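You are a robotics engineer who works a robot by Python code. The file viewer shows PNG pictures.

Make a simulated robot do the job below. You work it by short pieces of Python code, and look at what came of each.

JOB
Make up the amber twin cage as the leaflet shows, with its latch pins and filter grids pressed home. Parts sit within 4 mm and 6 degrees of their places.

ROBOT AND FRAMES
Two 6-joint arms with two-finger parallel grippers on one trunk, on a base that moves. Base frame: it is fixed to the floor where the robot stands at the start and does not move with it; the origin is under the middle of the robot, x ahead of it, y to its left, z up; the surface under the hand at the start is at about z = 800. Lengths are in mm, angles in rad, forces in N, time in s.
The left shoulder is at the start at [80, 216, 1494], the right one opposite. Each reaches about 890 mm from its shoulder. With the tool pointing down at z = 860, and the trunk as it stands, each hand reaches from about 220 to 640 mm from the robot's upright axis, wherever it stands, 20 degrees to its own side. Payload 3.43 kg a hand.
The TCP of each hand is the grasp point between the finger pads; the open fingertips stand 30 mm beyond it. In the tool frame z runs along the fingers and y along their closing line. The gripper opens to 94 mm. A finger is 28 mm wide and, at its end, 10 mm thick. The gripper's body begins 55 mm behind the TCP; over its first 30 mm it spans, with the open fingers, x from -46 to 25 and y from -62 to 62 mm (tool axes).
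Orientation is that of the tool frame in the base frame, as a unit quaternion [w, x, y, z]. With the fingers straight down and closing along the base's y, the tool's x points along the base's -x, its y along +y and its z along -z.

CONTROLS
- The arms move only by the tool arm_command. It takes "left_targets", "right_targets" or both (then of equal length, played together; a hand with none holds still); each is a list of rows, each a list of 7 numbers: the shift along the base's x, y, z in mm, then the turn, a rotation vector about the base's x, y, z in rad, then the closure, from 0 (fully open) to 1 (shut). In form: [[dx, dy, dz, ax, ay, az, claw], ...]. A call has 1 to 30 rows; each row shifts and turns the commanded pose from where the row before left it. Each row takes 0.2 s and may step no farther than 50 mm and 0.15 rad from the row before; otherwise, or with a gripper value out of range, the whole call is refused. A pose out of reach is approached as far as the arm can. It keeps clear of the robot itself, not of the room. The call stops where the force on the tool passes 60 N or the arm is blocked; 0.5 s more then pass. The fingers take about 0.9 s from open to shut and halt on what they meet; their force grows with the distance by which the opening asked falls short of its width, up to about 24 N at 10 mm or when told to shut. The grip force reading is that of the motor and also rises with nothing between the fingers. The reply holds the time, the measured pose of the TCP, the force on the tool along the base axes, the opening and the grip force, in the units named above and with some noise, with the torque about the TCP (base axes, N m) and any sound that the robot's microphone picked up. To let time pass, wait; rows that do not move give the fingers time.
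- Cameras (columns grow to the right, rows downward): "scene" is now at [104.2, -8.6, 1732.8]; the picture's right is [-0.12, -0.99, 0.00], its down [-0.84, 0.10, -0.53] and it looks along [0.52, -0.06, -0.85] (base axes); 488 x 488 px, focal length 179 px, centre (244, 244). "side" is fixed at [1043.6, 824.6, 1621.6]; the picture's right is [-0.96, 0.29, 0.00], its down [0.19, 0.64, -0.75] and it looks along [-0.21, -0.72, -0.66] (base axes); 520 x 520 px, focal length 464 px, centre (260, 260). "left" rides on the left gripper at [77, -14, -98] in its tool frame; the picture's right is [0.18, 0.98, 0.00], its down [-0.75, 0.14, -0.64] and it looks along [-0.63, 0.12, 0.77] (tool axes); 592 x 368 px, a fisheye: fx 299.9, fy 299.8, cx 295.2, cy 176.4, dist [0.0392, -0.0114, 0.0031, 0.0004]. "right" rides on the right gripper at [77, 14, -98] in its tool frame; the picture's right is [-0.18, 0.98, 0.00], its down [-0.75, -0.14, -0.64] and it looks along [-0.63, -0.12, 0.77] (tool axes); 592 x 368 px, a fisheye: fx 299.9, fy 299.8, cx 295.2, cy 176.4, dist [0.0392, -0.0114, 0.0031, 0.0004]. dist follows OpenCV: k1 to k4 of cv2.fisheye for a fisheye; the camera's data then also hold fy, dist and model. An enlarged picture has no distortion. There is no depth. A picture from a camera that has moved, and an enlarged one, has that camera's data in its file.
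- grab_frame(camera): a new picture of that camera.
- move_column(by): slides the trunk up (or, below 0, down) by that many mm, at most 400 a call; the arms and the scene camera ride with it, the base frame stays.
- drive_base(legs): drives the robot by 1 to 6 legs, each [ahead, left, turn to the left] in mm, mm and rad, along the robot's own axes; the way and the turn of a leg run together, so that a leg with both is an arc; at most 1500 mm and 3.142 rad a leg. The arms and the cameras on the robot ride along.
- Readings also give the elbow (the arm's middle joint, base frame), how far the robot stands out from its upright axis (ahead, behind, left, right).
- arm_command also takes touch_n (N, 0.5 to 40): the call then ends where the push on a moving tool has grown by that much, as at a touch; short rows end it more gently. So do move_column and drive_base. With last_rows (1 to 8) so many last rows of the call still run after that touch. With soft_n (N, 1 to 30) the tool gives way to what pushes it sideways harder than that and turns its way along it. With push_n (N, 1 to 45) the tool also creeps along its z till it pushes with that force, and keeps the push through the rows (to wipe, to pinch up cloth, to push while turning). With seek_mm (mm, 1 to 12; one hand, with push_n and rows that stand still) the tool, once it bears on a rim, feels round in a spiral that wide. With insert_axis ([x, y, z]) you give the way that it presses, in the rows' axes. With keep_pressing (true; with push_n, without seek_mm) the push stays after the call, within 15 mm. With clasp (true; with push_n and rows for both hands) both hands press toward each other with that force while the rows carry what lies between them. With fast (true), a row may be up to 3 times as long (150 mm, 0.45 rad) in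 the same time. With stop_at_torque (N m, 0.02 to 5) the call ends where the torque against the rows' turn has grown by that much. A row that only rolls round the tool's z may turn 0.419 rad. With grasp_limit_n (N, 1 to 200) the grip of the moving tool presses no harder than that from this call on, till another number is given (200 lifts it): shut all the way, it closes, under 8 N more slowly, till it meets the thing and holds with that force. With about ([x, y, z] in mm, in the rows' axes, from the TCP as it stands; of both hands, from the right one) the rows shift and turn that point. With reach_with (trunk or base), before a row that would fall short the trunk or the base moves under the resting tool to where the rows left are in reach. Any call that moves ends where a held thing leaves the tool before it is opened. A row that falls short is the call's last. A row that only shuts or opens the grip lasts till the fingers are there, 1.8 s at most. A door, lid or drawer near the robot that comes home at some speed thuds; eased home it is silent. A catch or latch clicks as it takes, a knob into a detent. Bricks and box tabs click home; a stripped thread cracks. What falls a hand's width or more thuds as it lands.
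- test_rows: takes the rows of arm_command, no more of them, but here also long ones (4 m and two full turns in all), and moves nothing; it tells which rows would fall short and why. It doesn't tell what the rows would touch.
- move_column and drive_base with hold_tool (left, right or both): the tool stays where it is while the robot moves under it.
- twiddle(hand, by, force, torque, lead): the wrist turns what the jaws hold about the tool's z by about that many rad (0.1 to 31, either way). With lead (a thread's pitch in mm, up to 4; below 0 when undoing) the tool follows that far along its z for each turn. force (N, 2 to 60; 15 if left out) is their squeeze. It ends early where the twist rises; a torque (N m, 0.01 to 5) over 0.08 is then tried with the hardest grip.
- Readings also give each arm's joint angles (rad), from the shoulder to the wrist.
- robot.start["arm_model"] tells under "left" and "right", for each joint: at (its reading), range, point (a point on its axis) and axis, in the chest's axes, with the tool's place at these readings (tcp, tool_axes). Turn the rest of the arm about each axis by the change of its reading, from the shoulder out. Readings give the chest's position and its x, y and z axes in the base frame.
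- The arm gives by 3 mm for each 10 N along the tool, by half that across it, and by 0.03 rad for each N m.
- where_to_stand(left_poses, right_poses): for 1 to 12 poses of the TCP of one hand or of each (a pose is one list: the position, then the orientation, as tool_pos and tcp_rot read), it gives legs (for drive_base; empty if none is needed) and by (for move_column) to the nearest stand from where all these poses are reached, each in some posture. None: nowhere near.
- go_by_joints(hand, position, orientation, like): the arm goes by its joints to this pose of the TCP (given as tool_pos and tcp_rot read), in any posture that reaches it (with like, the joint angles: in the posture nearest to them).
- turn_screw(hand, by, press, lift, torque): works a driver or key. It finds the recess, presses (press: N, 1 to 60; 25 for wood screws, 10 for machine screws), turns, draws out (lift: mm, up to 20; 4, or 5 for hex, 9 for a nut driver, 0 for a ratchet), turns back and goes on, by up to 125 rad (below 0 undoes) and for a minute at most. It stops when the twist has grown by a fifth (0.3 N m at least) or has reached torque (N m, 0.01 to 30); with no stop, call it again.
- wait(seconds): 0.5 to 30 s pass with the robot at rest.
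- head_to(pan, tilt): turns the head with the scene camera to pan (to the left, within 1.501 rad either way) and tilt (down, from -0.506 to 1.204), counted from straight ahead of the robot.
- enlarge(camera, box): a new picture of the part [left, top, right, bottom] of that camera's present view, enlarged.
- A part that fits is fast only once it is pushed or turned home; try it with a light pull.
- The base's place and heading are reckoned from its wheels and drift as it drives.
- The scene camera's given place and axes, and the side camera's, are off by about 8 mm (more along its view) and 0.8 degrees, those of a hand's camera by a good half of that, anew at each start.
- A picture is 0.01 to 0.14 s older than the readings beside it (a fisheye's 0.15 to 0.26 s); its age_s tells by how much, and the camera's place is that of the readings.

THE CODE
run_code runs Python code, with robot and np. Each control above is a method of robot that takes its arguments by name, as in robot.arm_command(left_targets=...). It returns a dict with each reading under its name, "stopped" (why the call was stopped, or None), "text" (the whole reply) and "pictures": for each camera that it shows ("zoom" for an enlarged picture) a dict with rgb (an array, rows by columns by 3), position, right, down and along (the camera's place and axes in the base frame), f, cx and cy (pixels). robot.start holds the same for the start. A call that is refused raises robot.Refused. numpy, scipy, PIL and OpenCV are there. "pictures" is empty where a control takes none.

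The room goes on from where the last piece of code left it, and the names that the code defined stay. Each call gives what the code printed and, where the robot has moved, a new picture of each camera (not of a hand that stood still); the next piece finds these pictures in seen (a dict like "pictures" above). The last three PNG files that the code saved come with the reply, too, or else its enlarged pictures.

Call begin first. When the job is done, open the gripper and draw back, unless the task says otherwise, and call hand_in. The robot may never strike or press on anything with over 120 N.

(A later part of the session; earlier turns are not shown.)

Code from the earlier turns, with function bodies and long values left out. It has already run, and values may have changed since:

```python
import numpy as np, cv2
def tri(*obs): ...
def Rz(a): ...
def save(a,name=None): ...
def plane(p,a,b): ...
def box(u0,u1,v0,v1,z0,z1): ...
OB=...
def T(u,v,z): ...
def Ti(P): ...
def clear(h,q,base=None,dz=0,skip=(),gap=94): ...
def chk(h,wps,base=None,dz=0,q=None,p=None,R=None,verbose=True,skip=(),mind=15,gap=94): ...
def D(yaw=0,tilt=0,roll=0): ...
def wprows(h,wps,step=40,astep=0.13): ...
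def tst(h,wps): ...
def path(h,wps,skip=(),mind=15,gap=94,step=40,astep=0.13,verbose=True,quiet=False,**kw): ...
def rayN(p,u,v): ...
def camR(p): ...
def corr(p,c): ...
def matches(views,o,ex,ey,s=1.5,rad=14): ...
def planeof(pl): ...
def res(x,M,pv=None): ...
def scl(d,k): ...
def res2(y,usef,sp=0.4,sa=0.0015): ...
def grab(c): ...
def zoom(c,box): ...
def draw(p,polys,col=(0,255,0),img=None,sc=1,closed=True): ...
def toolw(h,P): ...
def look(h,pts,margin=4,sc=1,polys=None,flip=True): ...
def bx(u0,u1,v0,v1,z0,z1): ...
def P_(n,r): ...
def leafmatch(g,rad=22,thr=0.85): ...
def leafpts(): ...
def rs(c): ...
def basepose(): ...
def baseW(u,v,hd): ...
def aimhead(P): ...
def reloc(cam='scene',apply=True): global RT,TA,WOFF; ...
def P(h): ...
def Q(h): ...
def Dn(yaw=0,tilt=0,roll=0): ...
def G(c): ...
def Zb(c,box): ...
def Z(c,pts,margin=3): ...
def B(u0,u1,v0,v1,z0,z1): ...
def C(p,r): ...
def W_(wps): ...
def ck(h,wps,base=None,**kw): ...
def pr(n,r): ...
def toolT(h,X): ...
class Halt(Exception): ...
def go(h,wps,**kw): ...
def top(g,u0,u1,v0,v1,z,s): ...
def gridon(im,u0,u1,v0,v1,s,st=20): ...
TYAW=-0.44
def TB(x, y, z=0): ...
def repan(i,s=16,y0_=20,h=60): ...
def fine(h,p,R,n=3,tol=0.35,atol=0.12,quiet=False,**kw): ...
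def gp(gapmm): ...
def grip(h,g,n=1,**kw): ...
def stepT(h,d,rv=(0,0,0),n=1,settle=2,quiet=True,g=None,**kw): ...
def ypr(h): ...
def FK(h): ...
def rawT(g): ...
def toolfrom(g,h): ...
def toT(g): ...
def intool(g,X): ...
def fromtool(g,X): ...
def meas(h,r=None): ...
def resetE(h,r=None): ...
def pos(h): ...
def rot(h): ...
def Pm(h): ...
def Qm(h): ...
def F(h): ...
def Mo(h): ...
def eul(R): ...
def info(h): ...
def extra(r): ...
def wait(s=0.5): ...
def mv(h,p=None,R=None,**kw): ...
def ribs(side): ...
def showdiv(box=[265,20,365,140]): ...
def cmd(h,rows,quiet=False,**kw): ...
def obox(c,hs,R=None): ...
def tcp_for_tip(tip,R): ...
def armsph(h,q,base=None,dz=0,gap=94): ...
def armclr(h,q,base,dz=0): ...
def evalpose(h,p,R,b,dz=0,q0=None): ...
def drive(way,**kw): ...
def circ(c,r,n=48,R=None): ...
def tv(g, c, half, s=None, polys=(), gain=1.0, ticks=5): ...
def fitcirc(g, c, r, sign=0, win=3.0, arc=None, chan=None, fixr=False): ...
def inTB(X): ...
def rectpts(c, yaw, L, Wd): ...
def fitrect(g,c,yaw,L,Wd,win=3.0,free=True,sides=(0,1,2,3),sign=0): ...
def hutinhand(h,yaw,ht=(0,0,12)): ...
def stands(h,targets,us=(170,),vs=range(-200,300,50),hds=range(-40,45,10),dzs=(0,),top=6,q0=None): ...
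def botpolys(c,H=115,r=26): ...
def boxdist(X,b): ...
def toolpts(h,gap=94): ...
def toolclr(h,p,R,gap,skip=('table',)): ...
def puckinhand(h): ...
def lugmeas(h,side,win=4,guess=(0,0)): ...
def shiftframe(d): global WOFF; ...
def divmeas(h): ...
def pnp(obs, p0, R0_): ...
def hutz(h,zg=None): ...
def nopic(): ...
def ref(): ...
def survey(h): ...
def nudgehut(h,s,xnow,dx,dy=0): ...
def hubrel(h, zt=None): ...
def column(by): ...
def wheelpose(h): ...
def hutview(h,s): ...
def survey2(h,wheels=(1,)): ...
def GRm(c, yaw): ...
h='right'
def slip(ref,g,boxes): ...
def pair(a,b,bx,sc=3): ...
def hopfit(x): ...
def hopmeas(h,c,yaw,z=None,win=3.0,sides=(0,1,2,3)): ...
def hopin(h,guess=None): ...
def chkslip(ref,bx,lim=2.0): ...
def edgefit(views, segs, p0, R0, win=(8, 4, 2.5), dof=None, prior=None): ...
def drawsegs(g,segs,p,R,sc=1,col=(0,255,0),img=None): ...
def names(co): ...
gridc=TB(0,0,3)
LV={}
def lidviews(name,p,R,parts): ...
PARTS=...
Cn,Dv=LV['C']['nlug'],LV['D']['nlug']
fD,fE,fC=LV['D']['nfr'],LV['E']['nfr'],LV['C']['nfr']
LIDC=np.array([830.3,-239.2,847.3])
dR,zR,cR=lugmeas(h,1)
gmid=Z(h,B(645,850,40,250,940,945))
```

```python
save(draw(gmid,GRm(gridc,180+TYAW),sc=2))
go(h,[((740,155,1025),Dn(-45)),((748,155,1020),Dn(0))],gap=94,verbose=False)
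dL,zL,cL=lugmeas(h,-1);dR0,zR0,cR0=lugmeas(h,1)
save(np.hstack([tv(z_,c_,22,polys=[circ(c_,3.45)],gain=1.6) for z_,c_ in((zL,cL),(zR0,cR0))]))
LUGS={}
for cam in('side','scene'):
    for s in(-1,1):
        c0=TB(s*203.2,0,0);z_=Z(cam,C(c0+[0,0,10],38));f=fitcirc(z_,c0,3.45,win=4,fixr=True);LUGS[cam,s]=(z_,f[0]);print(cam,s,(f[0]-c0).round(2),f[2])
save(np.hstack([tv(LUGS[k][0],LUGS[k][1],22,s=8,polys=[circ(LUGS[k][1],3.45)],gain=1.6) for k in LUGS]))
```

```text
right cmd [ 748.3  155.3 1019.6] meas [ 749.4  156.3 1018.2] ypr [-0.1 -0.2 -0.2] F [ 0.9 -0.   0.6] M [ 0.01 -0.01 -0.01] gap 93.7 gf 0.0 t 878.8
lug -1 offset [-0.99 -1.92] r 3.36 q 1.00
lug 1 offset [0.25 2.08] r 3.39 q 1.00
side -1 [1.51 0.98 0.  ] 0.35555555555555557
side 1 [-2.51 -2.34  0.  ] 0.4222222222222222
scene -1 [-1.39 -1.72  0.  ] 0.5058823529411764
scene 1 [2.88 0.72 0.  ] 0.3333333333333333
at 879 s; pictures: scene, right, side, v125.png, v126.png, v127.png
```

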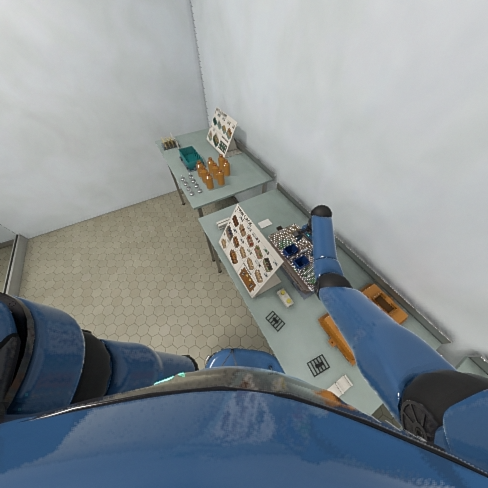

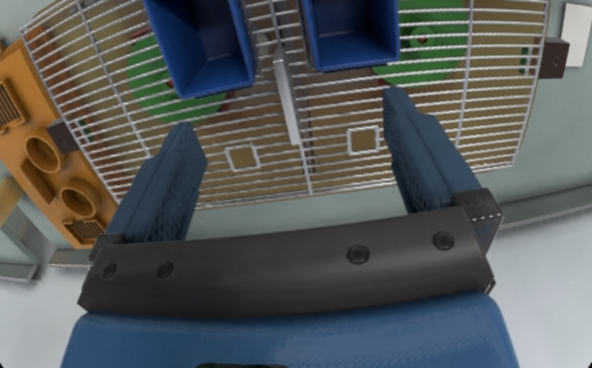

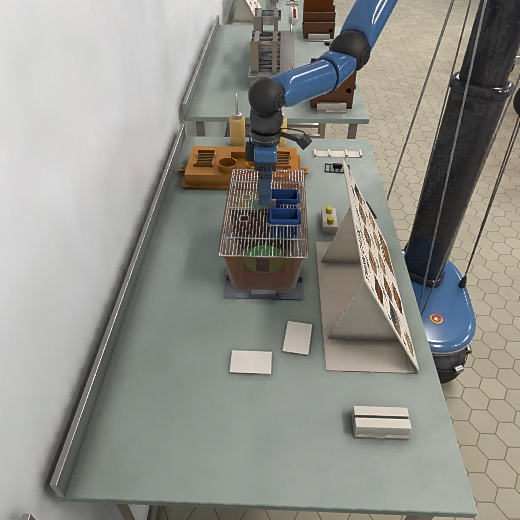

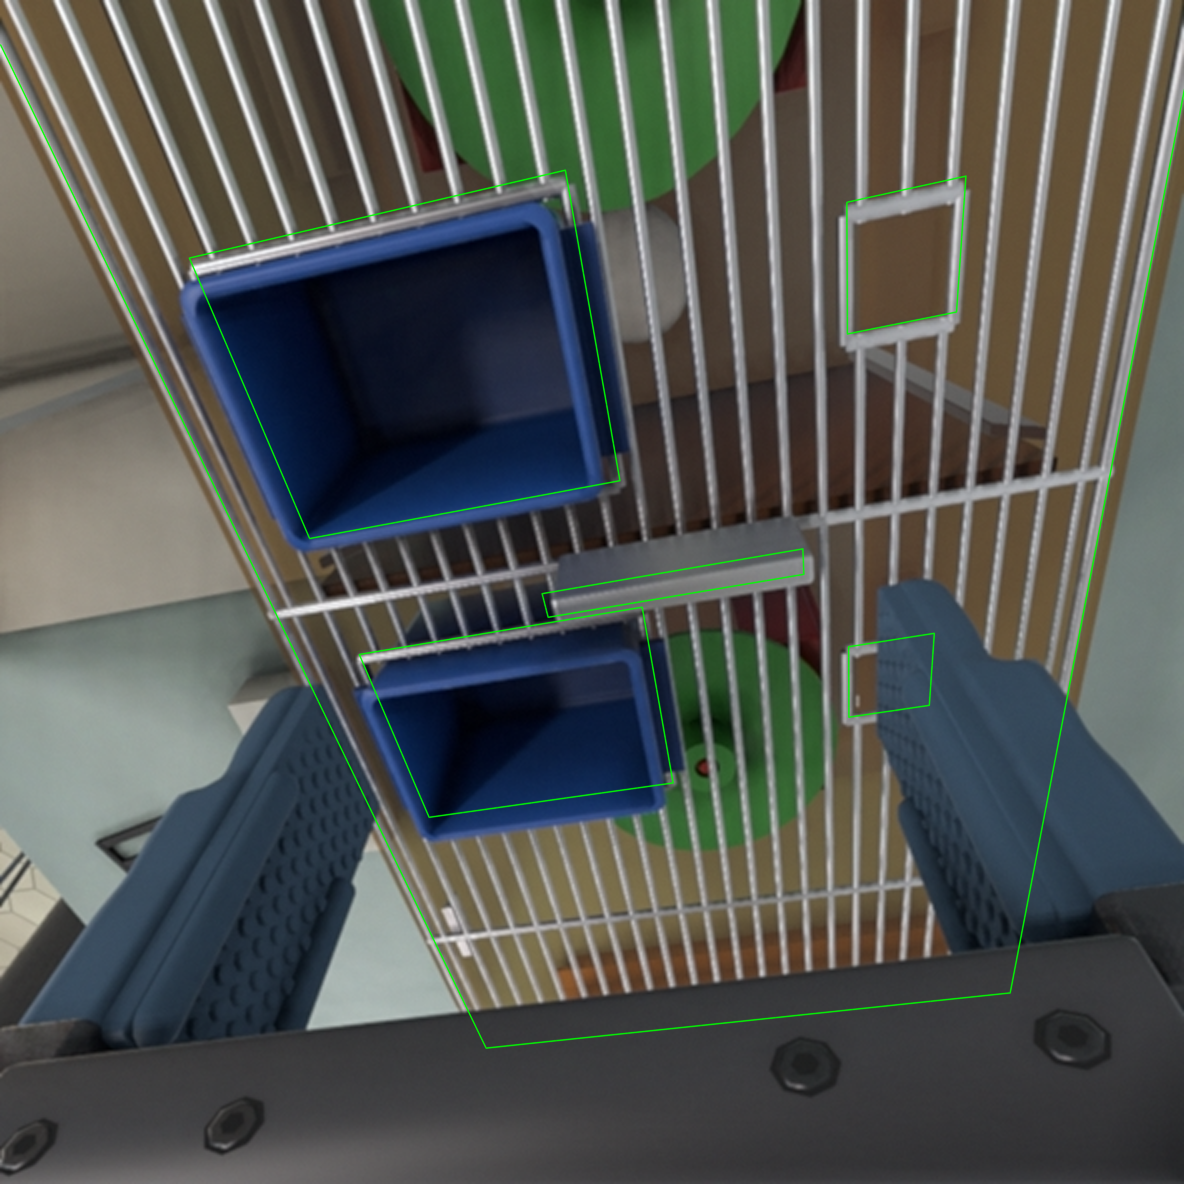

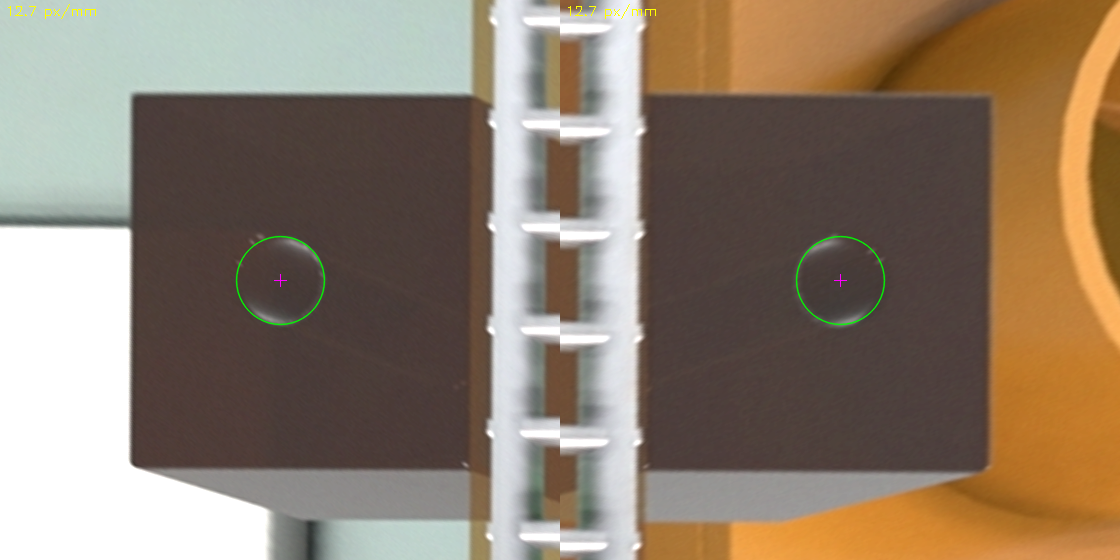

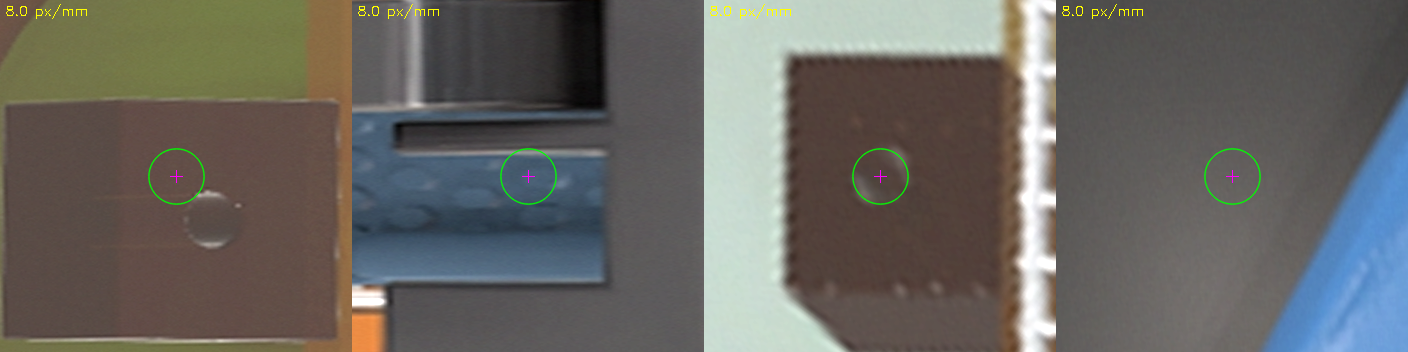

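```python
grip(h,gp(32))
go(h,[((790,-80,1020),Dn(0)),((830.4,-258.3,960),Dn(0)),((830.4,-258.3,915),Dn(0))],gap=32,verbose=False,skip=('lidtop',))
for cam in('side','scene'):
    for s in(-1,1):
        c0=TB(s*203.2,0,0);z_=Z(cam,C(c0+[0,0,10],38));LUGS[cam,s]=(z_,c0)
save(np.hstack([tv(LUGS[k][0],LUGS[k][1],22,s=8,polys=[circ(LUGS[k][1],3.45)],gain=1.6) for k in LUGS]))
def lidfit(h,c,yaw):
    # c: centre of the lid's top face; yaw: of its long axis (0 = sockets at +v)
    R=Rz(np.radians(yaw));out=[]
    for sx in(-1,1):
        c0=c+R@[44.7*sx,51,21.7];z_=Z(h,C(c0,40));f=fitcirc(z_,c0,31.2,win=2.5,fixr=True);f=fitcirc(z_,f[0],31.2,win=1.0);out.append(f)
        print('socket',sx,f[0].round(2),'r %.2f q %.2f'%f[1:])
    c0=c+R@[0,-19,22.5];z_=Z(h,C(c0,50));f=fitrect(z_,c0,yaw,79,11,win=2.0);print('handle',f[0].round(2),np.round(f[1:],2))
    print('tool',z_['tool'][0].round(2),eul(z_['tool'][1]).round(2));return out,f,z_
o_,f_,z_=lidfit(h,LIDC,0)
save(draw(z_,[rectpts(f_[0],f_[1],f_[2],f_[3])],sc=1.5))
```

```text
right cmd [ 748.3  155.3 1019.6] meas [ 748.9  156.  1018.5] ypr [-0.1 -0.2 -0.3] F [-0.7  0.1  0.2] M [-0.02  0.02  0.  ] gap 32.3 gf 0.1 t 880.0
right cmd [ 830.2 -258.1  915.2] meas [ 829.4 -257.4  915.7] ypr [-0.1 -0.   0.1] F [-0.9 -0.6  0. ] M [ 0.03 -0.01 -0.01] gap 32.3 gf 0.1 t 883.1
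socket -1 [ 784.92 -187.31  869.  ] r 31.43 q 1.00
socket 1 [ 875.15 -187.78  869.  ] r 31.57 q 1.00
handle [ 830.66 -257.61  869.8 ] [-0.35 77.19 11.83  0.88]
tool [ 829.01 -257.24  915.29] [-0.08  0.02  0.14]
at 883 s; pictures: scene, right, side, v128.png, v129.png
```

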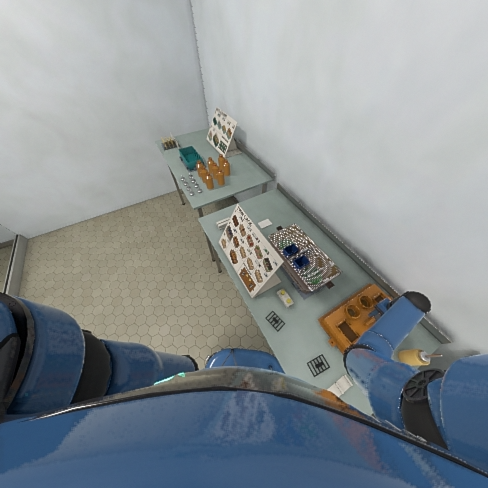

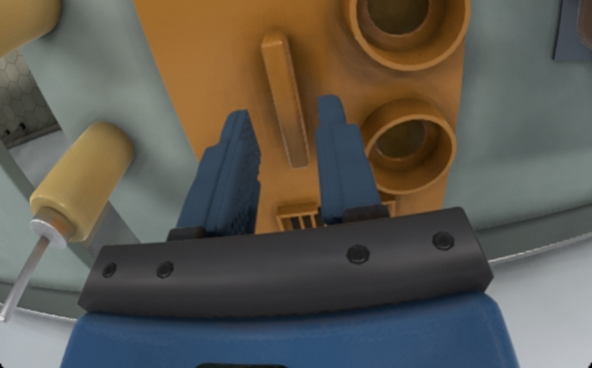

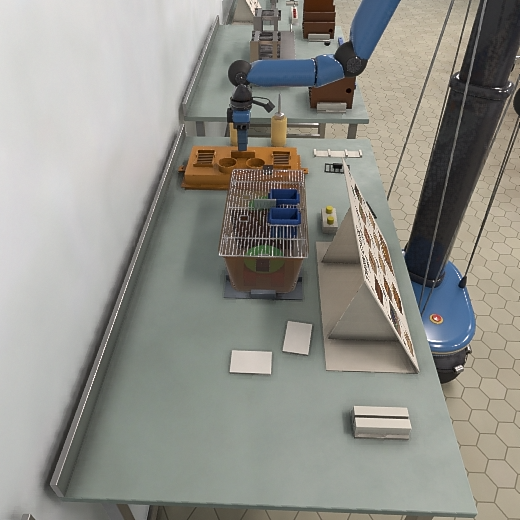

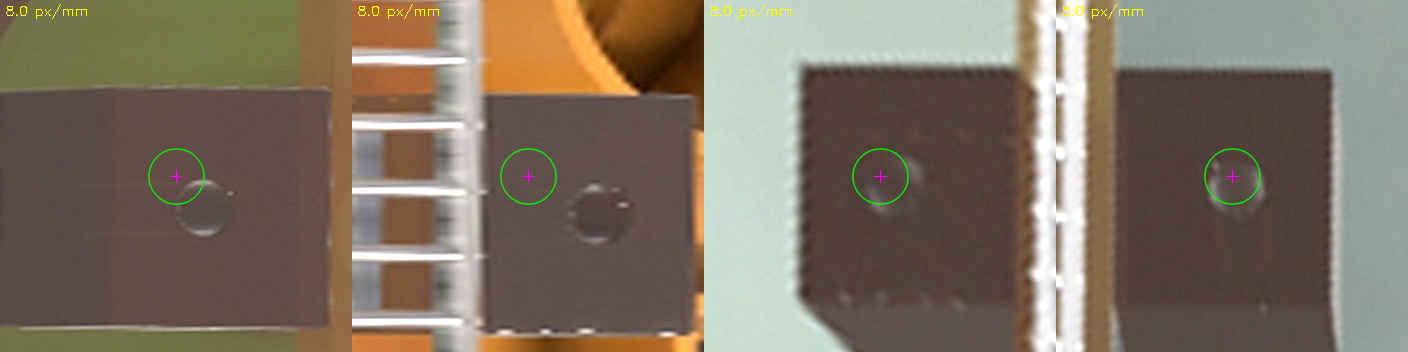

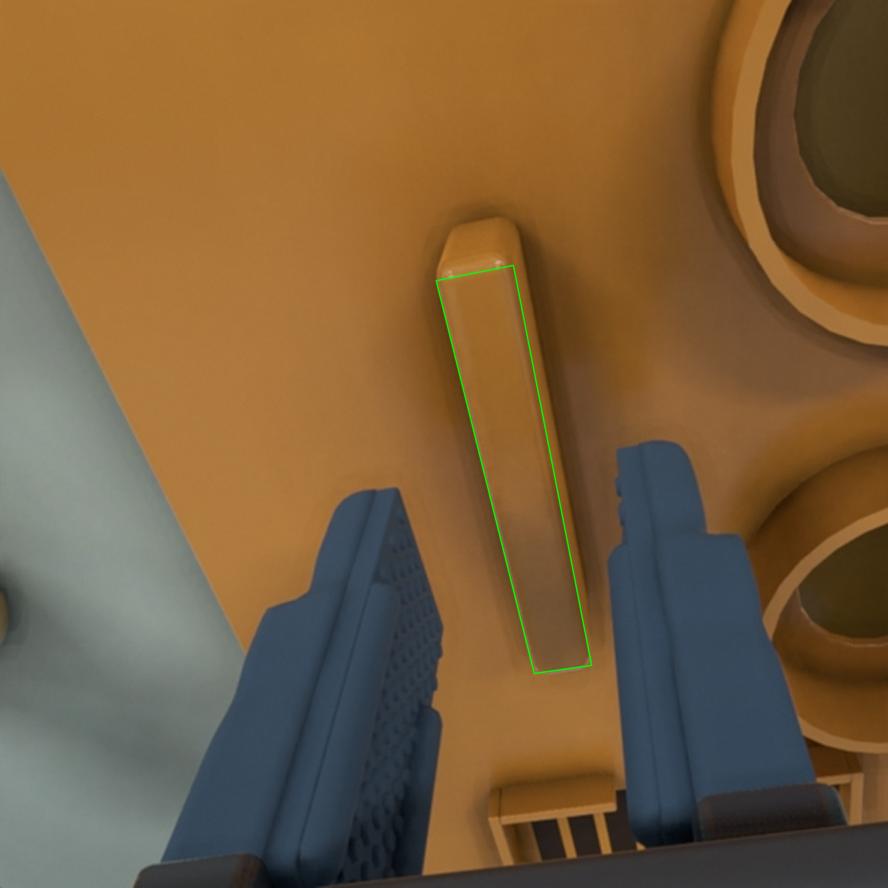

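```python
stepT(h,(1.0,-0.4,0),rv=(0,0,-0.2))
r=stepT(h,(0,0,-35.5),n=5,touch_n=4,quiet=False)
o_,f_,z_=lidfit(h,LIDC,-0.3)
d=np.array([(o_[0][0][0]+o_[1][0][0])/2,f_[0][1],0])-z_['tool'][0];print(d)
stepT(h,(d[0],d[1],0))
grip(h,gp(16));grip(h,1.0,2)
lref=G(h)
stepT(h,(0,0,8),n=4,quiet=False);wait(1.0);info(h)
g1=G(h);save(np.hstack([lref['rgb'],g1['rgb']]))
```

```text
right cmd [ 831.6 -258.6  879.7] meas [ 832.8 -258.8  879.6] ypr [-0.1  0.   0.1] F [-0.2 -0.3 -0.4] M [-0.01 -0.01  0.  ] gap 32.3 gf 0.0 t 886.0
socket -1 [ 786.08 -187.88  869.  ] r 31.57 q 1.00
socket 1 [ 876.45 -188.3   869.  ] r 31.56 q 1.00
handle [ 831.5  -258.44  869.8 ] [ 0.4  78.91 11.32  0.85]
tool [ 832.74 -258.43  879.25] [-0.04  0.06  0.07]
[  -1.475   -0.007 -879.248]
right cmd [ 830.1 -258.6  879.7] meas [ 831.7 -260.1  879.2] ypr [-0.5  0.   0.1] F [-0.5  0.7 -0.4] M [0.03 0.01 0.  ] gap 16.2 gf 0.0 t 887.5
right cmd [ 830.1 -258.6  879.7] meas [ 831.6 -259.4  879.4] ypr [-0.4  0.1  0.1] F [ 0.1  0.4 -0.8] M [-0.01 -0.06  0.08] gap 11.9 gf 24.2 t 888.5
right cmd [ 830.1 -258.6  887.7] meas [ 831.  -257.8  888. ] ypr [-0.5  0.1 -0.1] F [ 0.8  0.2 -5.8] M [-0.13  0.01 -0.01] gap 11.9 gf 23.6 t 889.8
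right cmd [ 830.1 -258.6  887.7] meas [ 831.  -257.8  888. ] ypr [-0.5  0.1 -0.1] F [-0.7 -0.5 -5.3] M [-0.1  -0.01 -0.03] gap 11.9 gf 23.7 t 890.8
at 891 s; pictures: scene, right, side, v130.png
```

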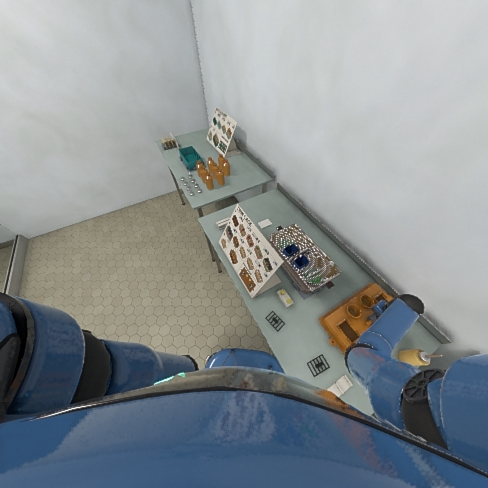

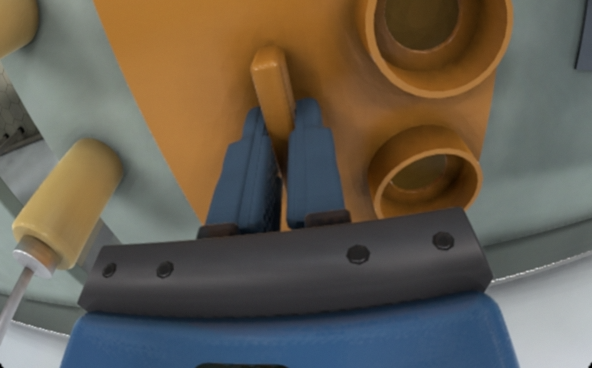

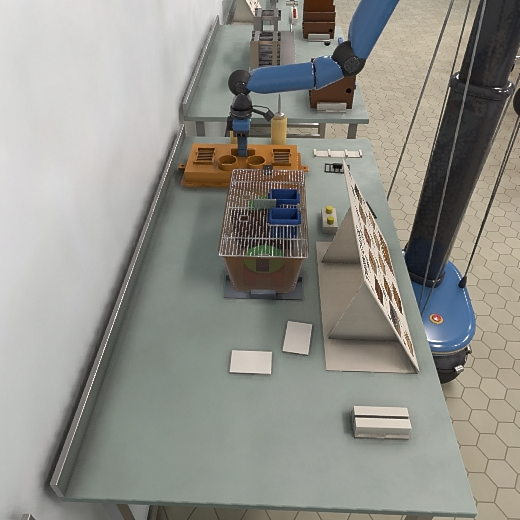

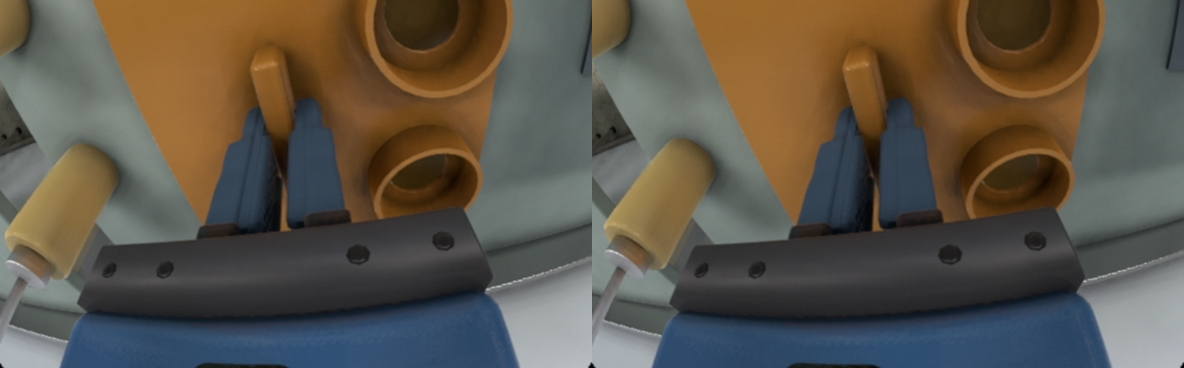

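```python
for k in('lid','lidtop','lidfl'): OB.pop(k,None)
LB=[(245,40,292,85),(362,30,420,95),(385,125,470,185)]
chkslip(lref,LB)
p=P(h)
for zt in(900,920,945,975,1005):
    go(h,[((p[0],p[1],zt),Q(h))],gap=12,step=10,verbose=False,quiet=True);chkslip(lref,LB)
ROUTE=[((830,-200,1030),Dn(0)),((825,-165,1036),Dn(0)),((825,-165,1036),Dn(-45)),((825,-165,1036),Dn(-90.3)),((860,-150,1058),Dn(-90.3)),((830,0,1058),Dn(-90.3)),((729,155,1058),Dn(-90.3))]
print(ck(h,ROUTE,gap=12),tst(h,W_(ROUTE)))
```

```text
z 888 [(0.25, 0.0, 1.0), (0.25, 0.25, 0.99), (0.0, 0.25, 0.99)]
z 899 [(0.25, 0.0, 1.0), (0.25, 0.25, 0.98), (0.0, 0.25, 0.92)]
z 921 [(0.25, 0.0, 1.0), (0.0, 0.0, 0.91), (0.5, 0.5, 0.63)]
z 945 [(0.25, 0.0, 1.0), (0.25, 0.25, 0.68), (2.5, 0.75, 0.48)]
z 975 [(0.25, 0.0, 0.99), (0.5, 0.5, 0.56), (7.25, 2.75, 0.45)]
z 1006 [(0.25, 0.0, 0.99), (0.5, 0.5, 0.51), (6.5, 2.75, 0.52)]
[ 830. -200. 1030.] err 0.0 mar 0.09 [ 0.75  0.28  0.    1.64 -0.   -1.92  0.21] clr (149, 'lugR', 'finger')
[ 825. -165. 1036.] err 0.0 mar 0.07 [ 0.67  0.3   0.    1.64 -0.   -1.93  0.28] clr (122, 'lugR', 'finger')
[ 825. -165. 1036.] err 0.0 mar 0.07 [ 0.67  0.3   0.    1.64 -0.   -1.93  1.07] clr (122, 'lugR', 'finger')
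[ 825. -165. 1036.] err 0.0 mar 0.07 [ 0.67  0.3   0.    1.64 -0.   -1.93  1.86] clr (123, 'lugR', 'finger')
[ 860. -150. 1058.] err 0.0 mar 0.06 [ 0.66  0.42  0.    1.53 -0.   -1.94  1.87] clr (132, 'lugR', 'finger')
[ 830.   -0. 1058.] err 0.0 mar 0.07 [ 0.37  0.52  0.    1.36 -0.   -1.88  2.16] clr (86, 'grid', 'finger')
[ 729.  155. 1058.] err 0.0 mar 0.13 [ 0.03  0.62  0.    1.18 -0.   -1.8   2.5 ] clr (61, 'gridh', 'finger')
True True
at 897 s; pictures: scene, right, side
```

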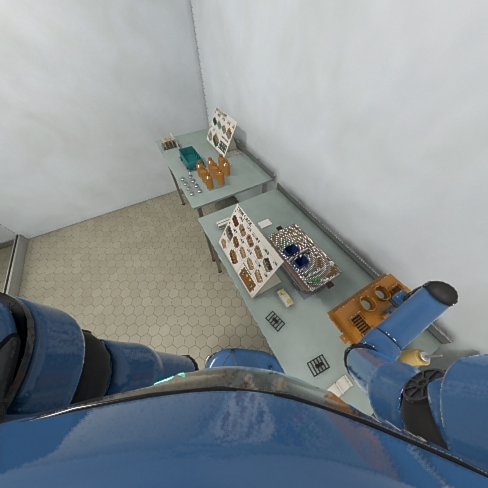

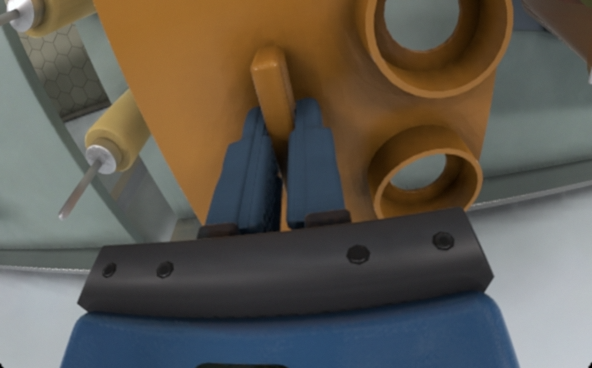

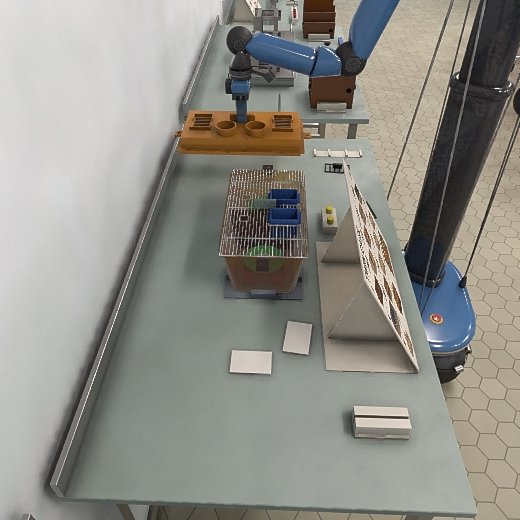

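```python
LB=[(245,40,292,85),(356,45,385,90),(378,120,440,148)]
chkslip(lref,LB)
go(h,[((830,-235,1024),Dn(0))]+ROUTE[:2],gap=12,step=10,verbose=False,quiet=True);chkslip(lref,LB)
go(h,[ROUTE[2]],gap=12,astep=0.05,verbose=False,quiet=False);chkslip(lref,LB,3)
s1=G('side')['rgb']
go(h,[ROUTE[3]],gap=12,astep=0.05,verbose=False,quiet=False);g=chkslip(lref,LB,3)
save(np.hstack([s1,G('side')['rgb']]))
```

```text
z 1006 [(0.25, 0.0, 0.99), (0.25, 0.25, 1.0), (0.0, 0.25, 0.99)]
z 1036 [(0.5, 0.0, 0.99), (0.25, 0.25, 0.98), (0.25, 0.0, 0.98)]
right cmd [ 825. -165. 1036.] meas [ 825.8 -165.6 1037.7] ypr [-44.8   0.3  -0.2] F [-0.5 -0.6 -4.6] M [-0.1   0.07 -0.02] gap 11.9 gf 23.8 t 903.7
z 1038 [(-0.25, 0.25, 0.95), (0.0, -0.25, 0.95), (4.25, -2.5, 0.78)]
right cmd [ 825. -165. 1036.] meas [ 825.1 -164.3 1035.8] ypr [-90.3   0.3   0. ] F [-0.3 -0.4 -5.2] M [ 0.02  0.11 -0.01] gap 11.9 gf 24.2 t 907.5
z 1036 [(0.0, 0.5, 0.93), (-0.75, -1.0, 0.92), (0.75, 0.0, 0.97)]
at 908 s; pictures: scene, right, side, v131.png
```

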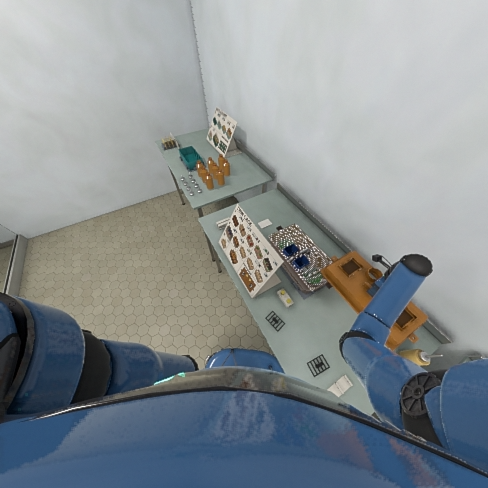

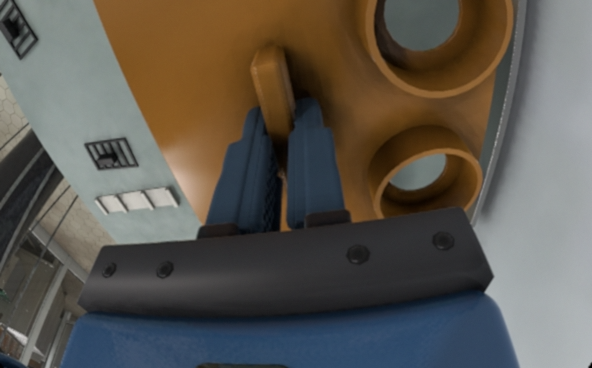

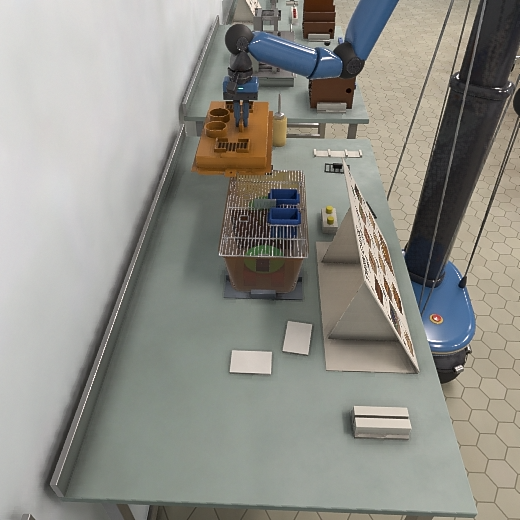

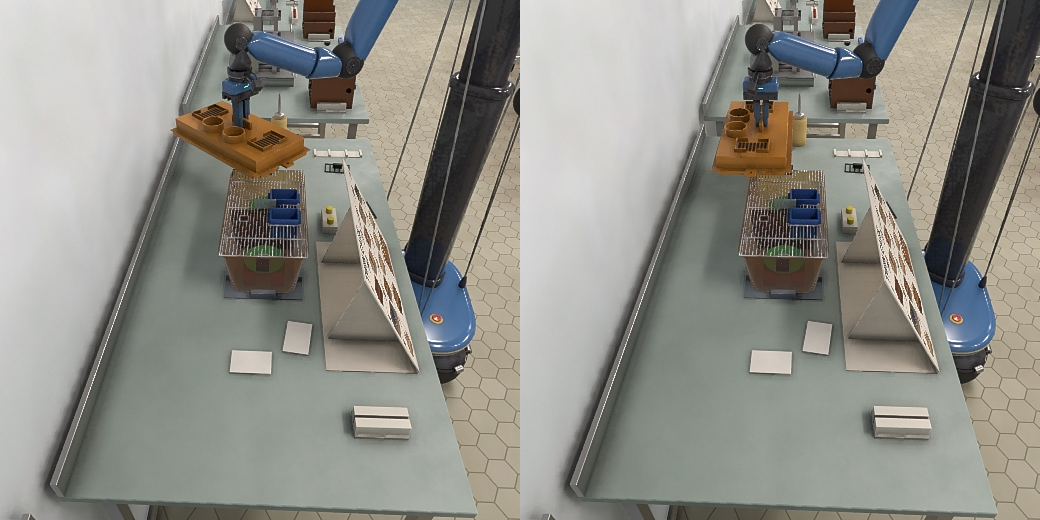

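```python
go(h,[ROUTE[4]],gap=12,step=10,verbose=False,quiet=False);chkslip(lref,LB,3)
go(h,ROUTE[5:],gap=12,step=14,verbose=False,quiet=False);chkslip(lref,LB,3)
def lidin(h):
    g=G(h);tp,tR=g['tool'];yw=eul(tR)[0];c=tp+tR@np.array([0,19,32.0]);R=Rz(np.radians(yw));S=[]
    for sx in(-1,1):
        c0=c+R@[45,51,21.7]*1 if sx>0 else c+R@[-45,51,21.7]
        z_=Z(h,C(c0,40));f=fitcirc(z_,c0,31.5,win=2.5,fixr=True,arc=None if sx<0 else(60,330));f=fitcirc(z_,f[0],31.5,win=1.0,arc=None if sx<0 else(60,330))
        X=z_['position']+(f[0]-z_['position'])*31.55/f[1];m=z_['tool'][1].T@(X-z_['tool'][0]);S.append(m);print('socket',sx,m.round(2),(z_['tool'][1].T@(f[0]-z_['tool'][0])).round(2),'r %.2f q %.2f'%f[1:])
    print('tool',tp.round(2),eul(tR).round(2));return S
S=lidin(h)
s_=Z('side',B(630,870,100,380,935,1040));save(cv2.resize(s_['rgb'],None,fx=2.2,fy=2.2,interpolation=cv2.INTER_CUBIC))
```

```text
right cmd [ 860. -150. 1058.] meas [ 859.4 -149.  1057.7] ypr [-90.3   0.2  -0.1] F [-0.7  0.3 -5.8] M [-0.02  0.13  0.05] gap 11.9 gf 24.3 t 909.0
z 1058 [(0.0, 0.25, 0.94), (-0.75, -1.0, 0.92), (0.5, 0.0, 0.97)]
right cmd [ 729.  155. 1058.] meas [ 730.4  155.7 1058.5] ypr [-90.2   0.2  -0.1] F [ 0.9  0.6 -4.6] M [-0.04  0.17 -0.02] gap 11.9 gf 24.1 t 914.9
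z 1058 [(0.0, 0.25, 0.95), (-0.75, -1.0, 0.91), (-2.25, -0.25, 0.9)]
socket -1 [45.95 70.16 10.59] [45.99 70.08 10.42] r 31.50 q 1.00
socket 1 [-44.69  70.13  10.65] [-44.02  69.84  10.04] r 31.37 q 1.00
tool [ 730.48  155.99 1058.94] [-90.22   0.24  -0.08]
at 915 s; pictures: scene, right, side, v132.png
```

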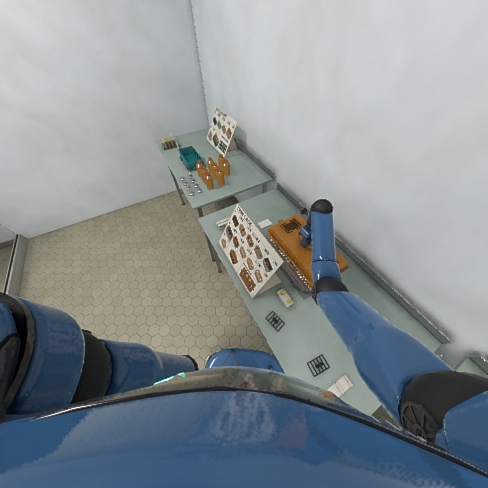

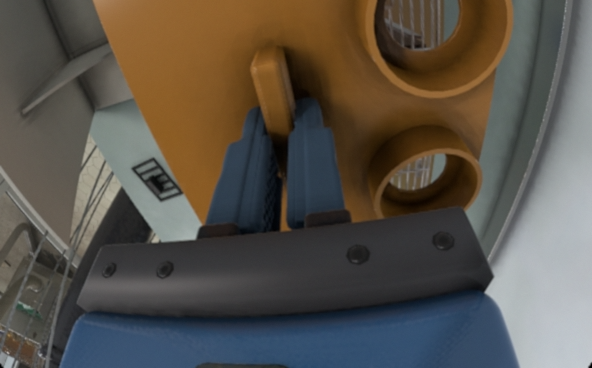

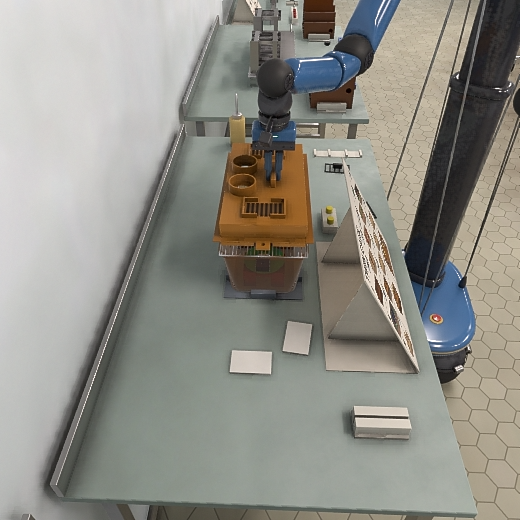

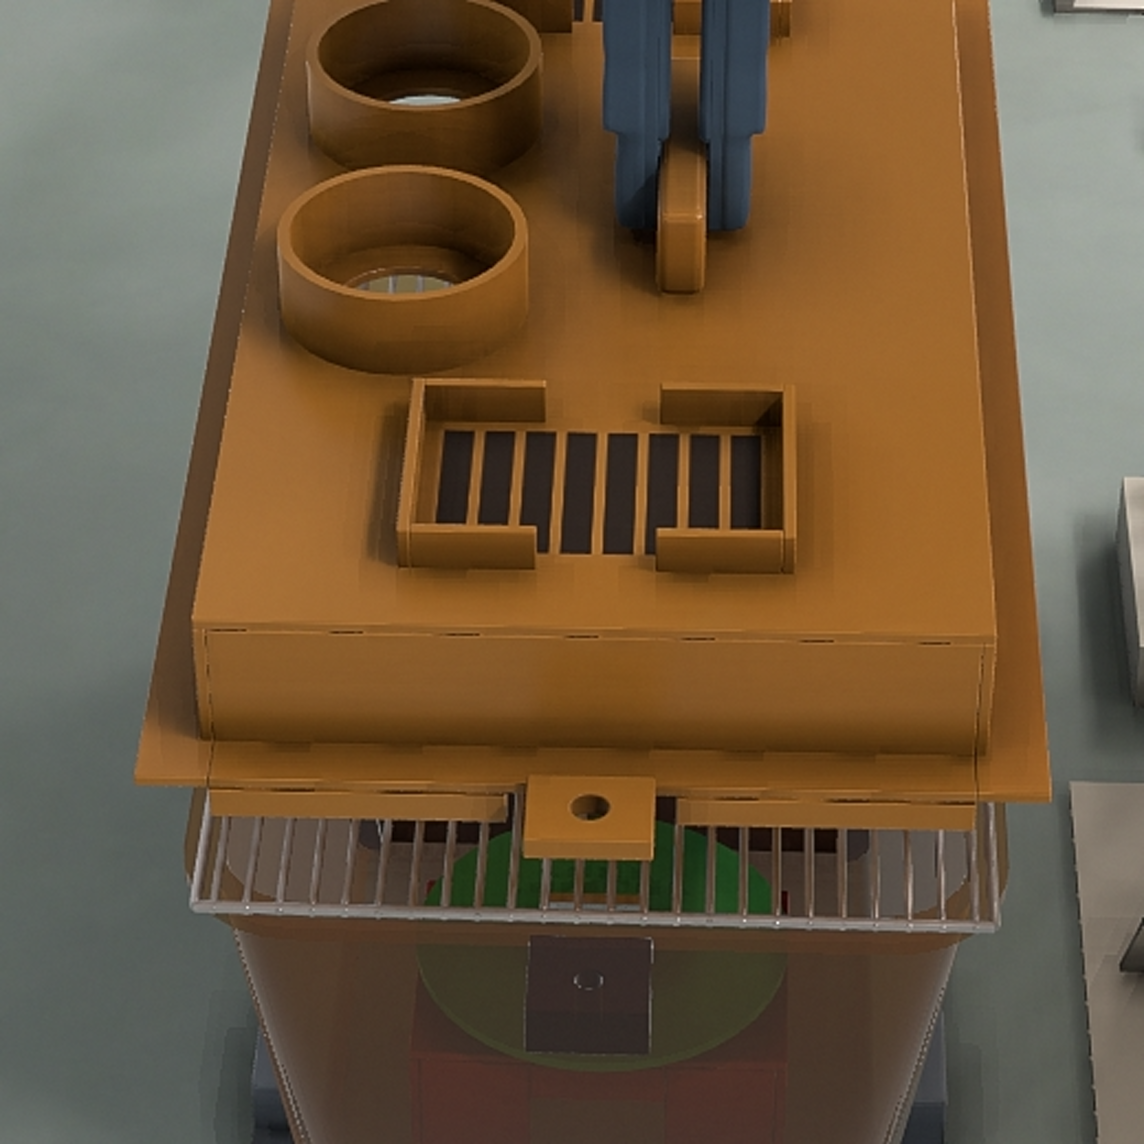

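```python
stepT(h,(-1.5,-1.7,0),rv=(0,0,-0.05))
r=stepT(h,(0,0,-36),n=8,touch_n=4,quiet=False)
def lugcmp():
    tp=np.mean([G(h)['tool'][0] for _ in range(1)],0);zl=tp[2]-63.0;out=[]
    for cam,s,off in(('side',-1,(-4.0,-3.6,0)),('scene',-1,(-1.1,-2.0,0)),('scene',1,(-1.4,-0.6,0))):
        c0=TB(s*203.2,0,0)+off;z_=Z(cam,C(c0+[0,0,10],40));c1=np.array([c0[0],c0[1],zl])
        out.append(tv(z_,c1,25,s=9,polys=[circ(c1,4.65),circ(c0,3.45)],gain=1.3))
    print('tool',tp.round(2),'lug top z',zl.round(1));return np.hstack(out)
save(lugcmp());S=lidin(h)
s_=Z('side',B(630,870,300,380,920,990));save(cv2.resize(s_['rgb'],None,fx=2.2,fy=2.2,interpolation=cv2.INTER_CUBIC))
```

```text
right cmd [ 727.5  153.3 1022. ] meas [ 728.2  152.8 1023.4] ypr [-90.3   0.2  -0.1] F [-0.7  0.8 -5.8] M [-0.04  0.11  0.01] gap 11.9 gf 24.1 t 917.7
tool [ 728.21  153.38 1023.11] lug top z 960.1
socket -1 [45.94 70.13 10.59] [45.99 70.03 10.39] r 31.49 q 1.00
socket 1 [-44.7   70.13  10.68] [-44.07  69.86  10.09] r 31.38 q 1.00
tool [ 728.21  153.38 1023.11] [-90.34   0.19  -0.07]
at 918 s; pictures: scene, right, side, v133.png, v134.png
```

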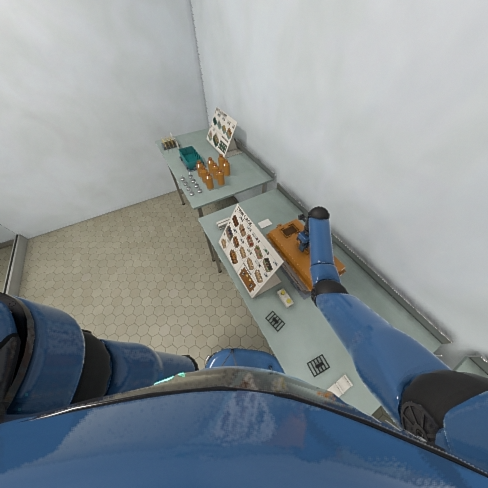

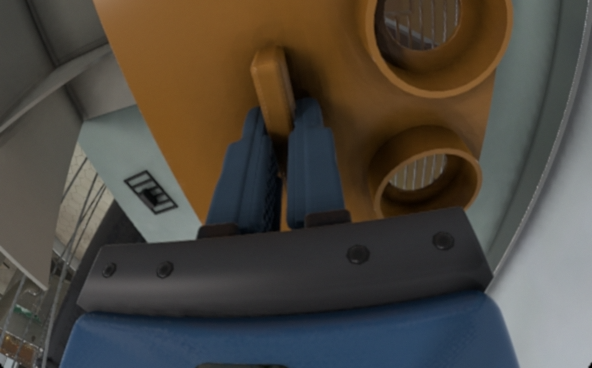

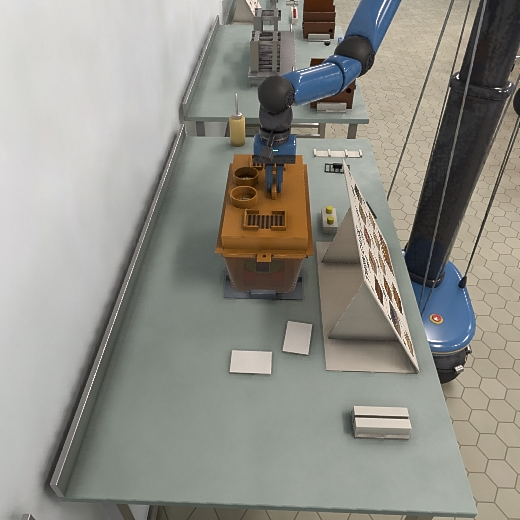

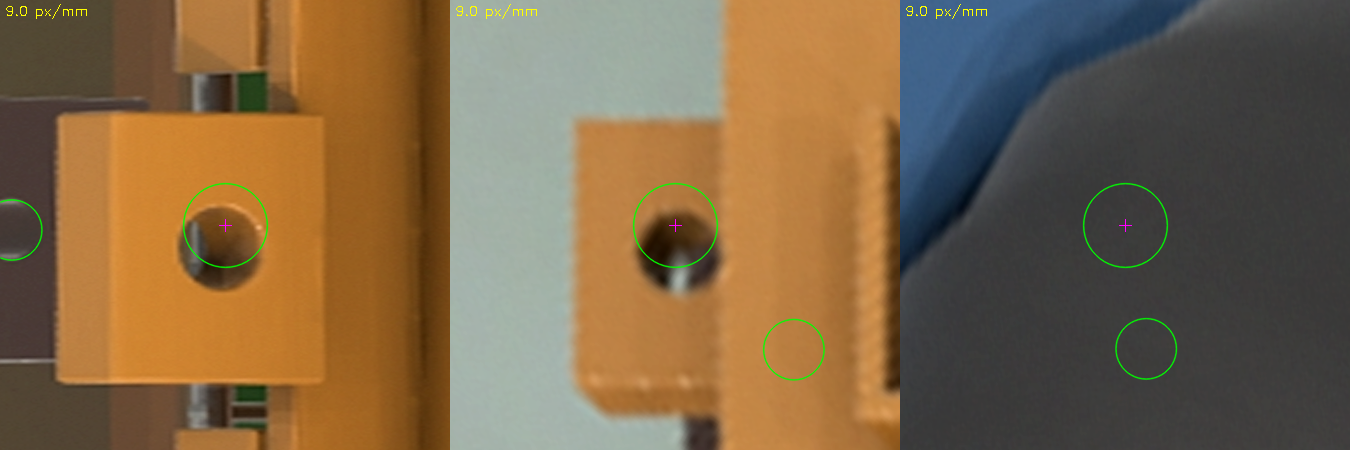

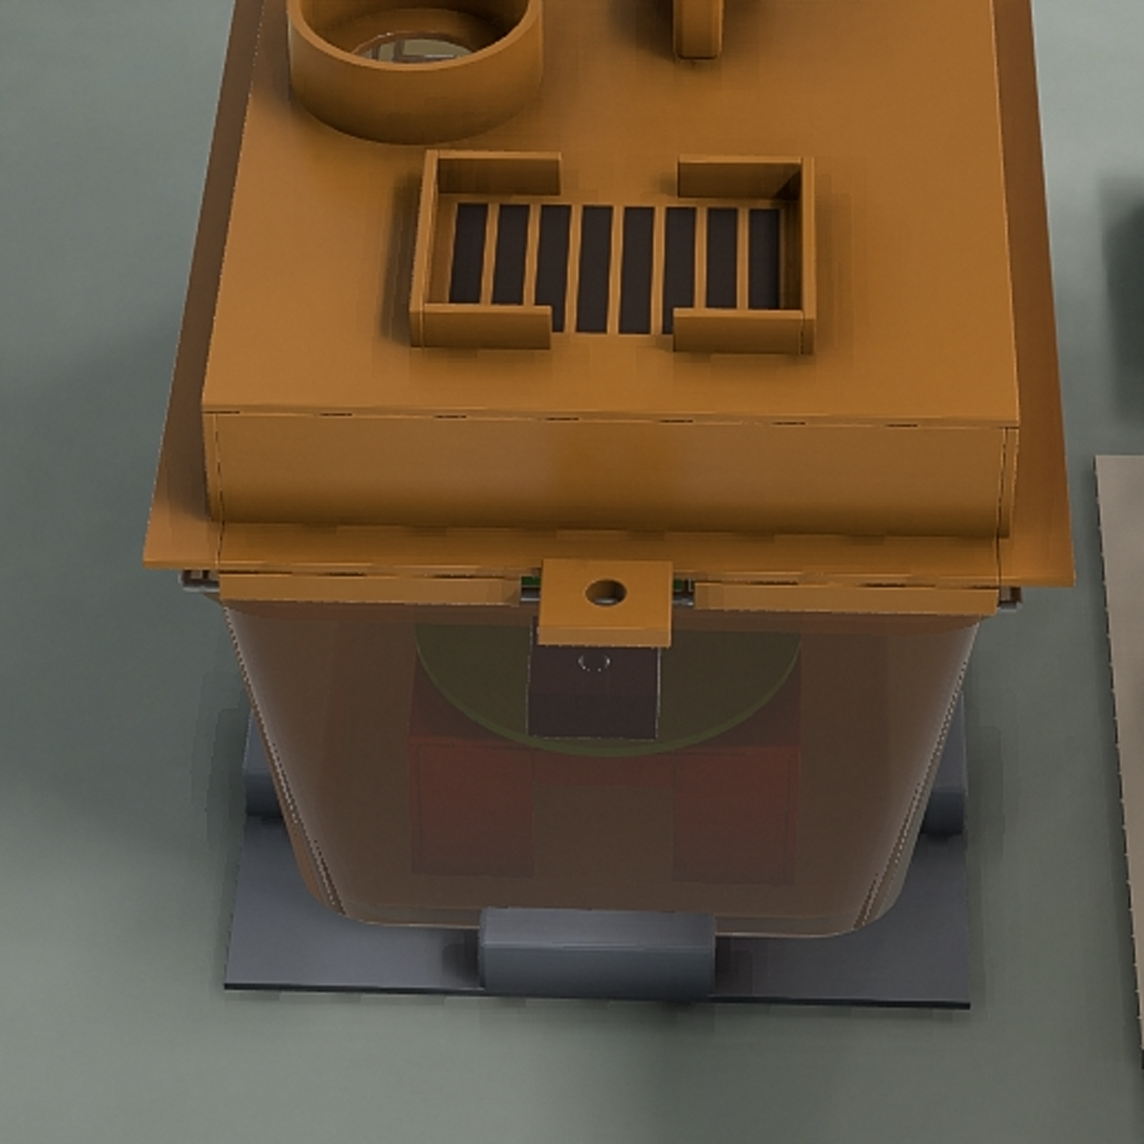

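```python
tp=G(h)['tool'][0];zt=tp[2]-32.2
ims=[]
for x,y in((-177,93),(-177,-93),(177,93),(177,-93)):
    off=np.array([-4.0-0.75*(x+203)/406,-3.6-5.4*(x+203)/406,0])
    c0=TB(x,y,0)+off;c0[2]=zt;z_=Z('side',C(c0,35));ims.append(tv(z_,c0,15,s=11,gain=1.3))
save(np.vstack([np.hstack([ims[0],ims[2]]),np.hstack([ims[1],ims[3]])]))
ims=[]
for x,y in((-177,93),(-177,-93),(177,93),(177,-93)):
    off=np.array([-1.1-0.3*(x+203)/406,-2.0+1.4*(x+203)/406,0])
    c0=TB(x,y,0)+off;c0[2]=zt;z_=Z('scene',C(c0,45));ims.append(tv(z_,c0,15,s=11,gain=1.3))
save(np.vstack([np.hstack([ims[0],ims[2]]),np.hstack([ims[1],ims[3]])]))
tp,tR=G(h)['tool'];ims=[]
for sx in(-1,1):
    c0=tp+tR@np.array([-45*sx,70,32]);z_=Z(h,C(c0,30));ims.append(draw(z_,GRm(TB(0,0,2),180+TYAW)+[[TB(-150,y,2),TB(150,y,2)] for y in(64,72,80,88)]))
save(np.hstack(ims))
```

```text
at 918 s; pictures: v135.png, v136.png, v137.png
```

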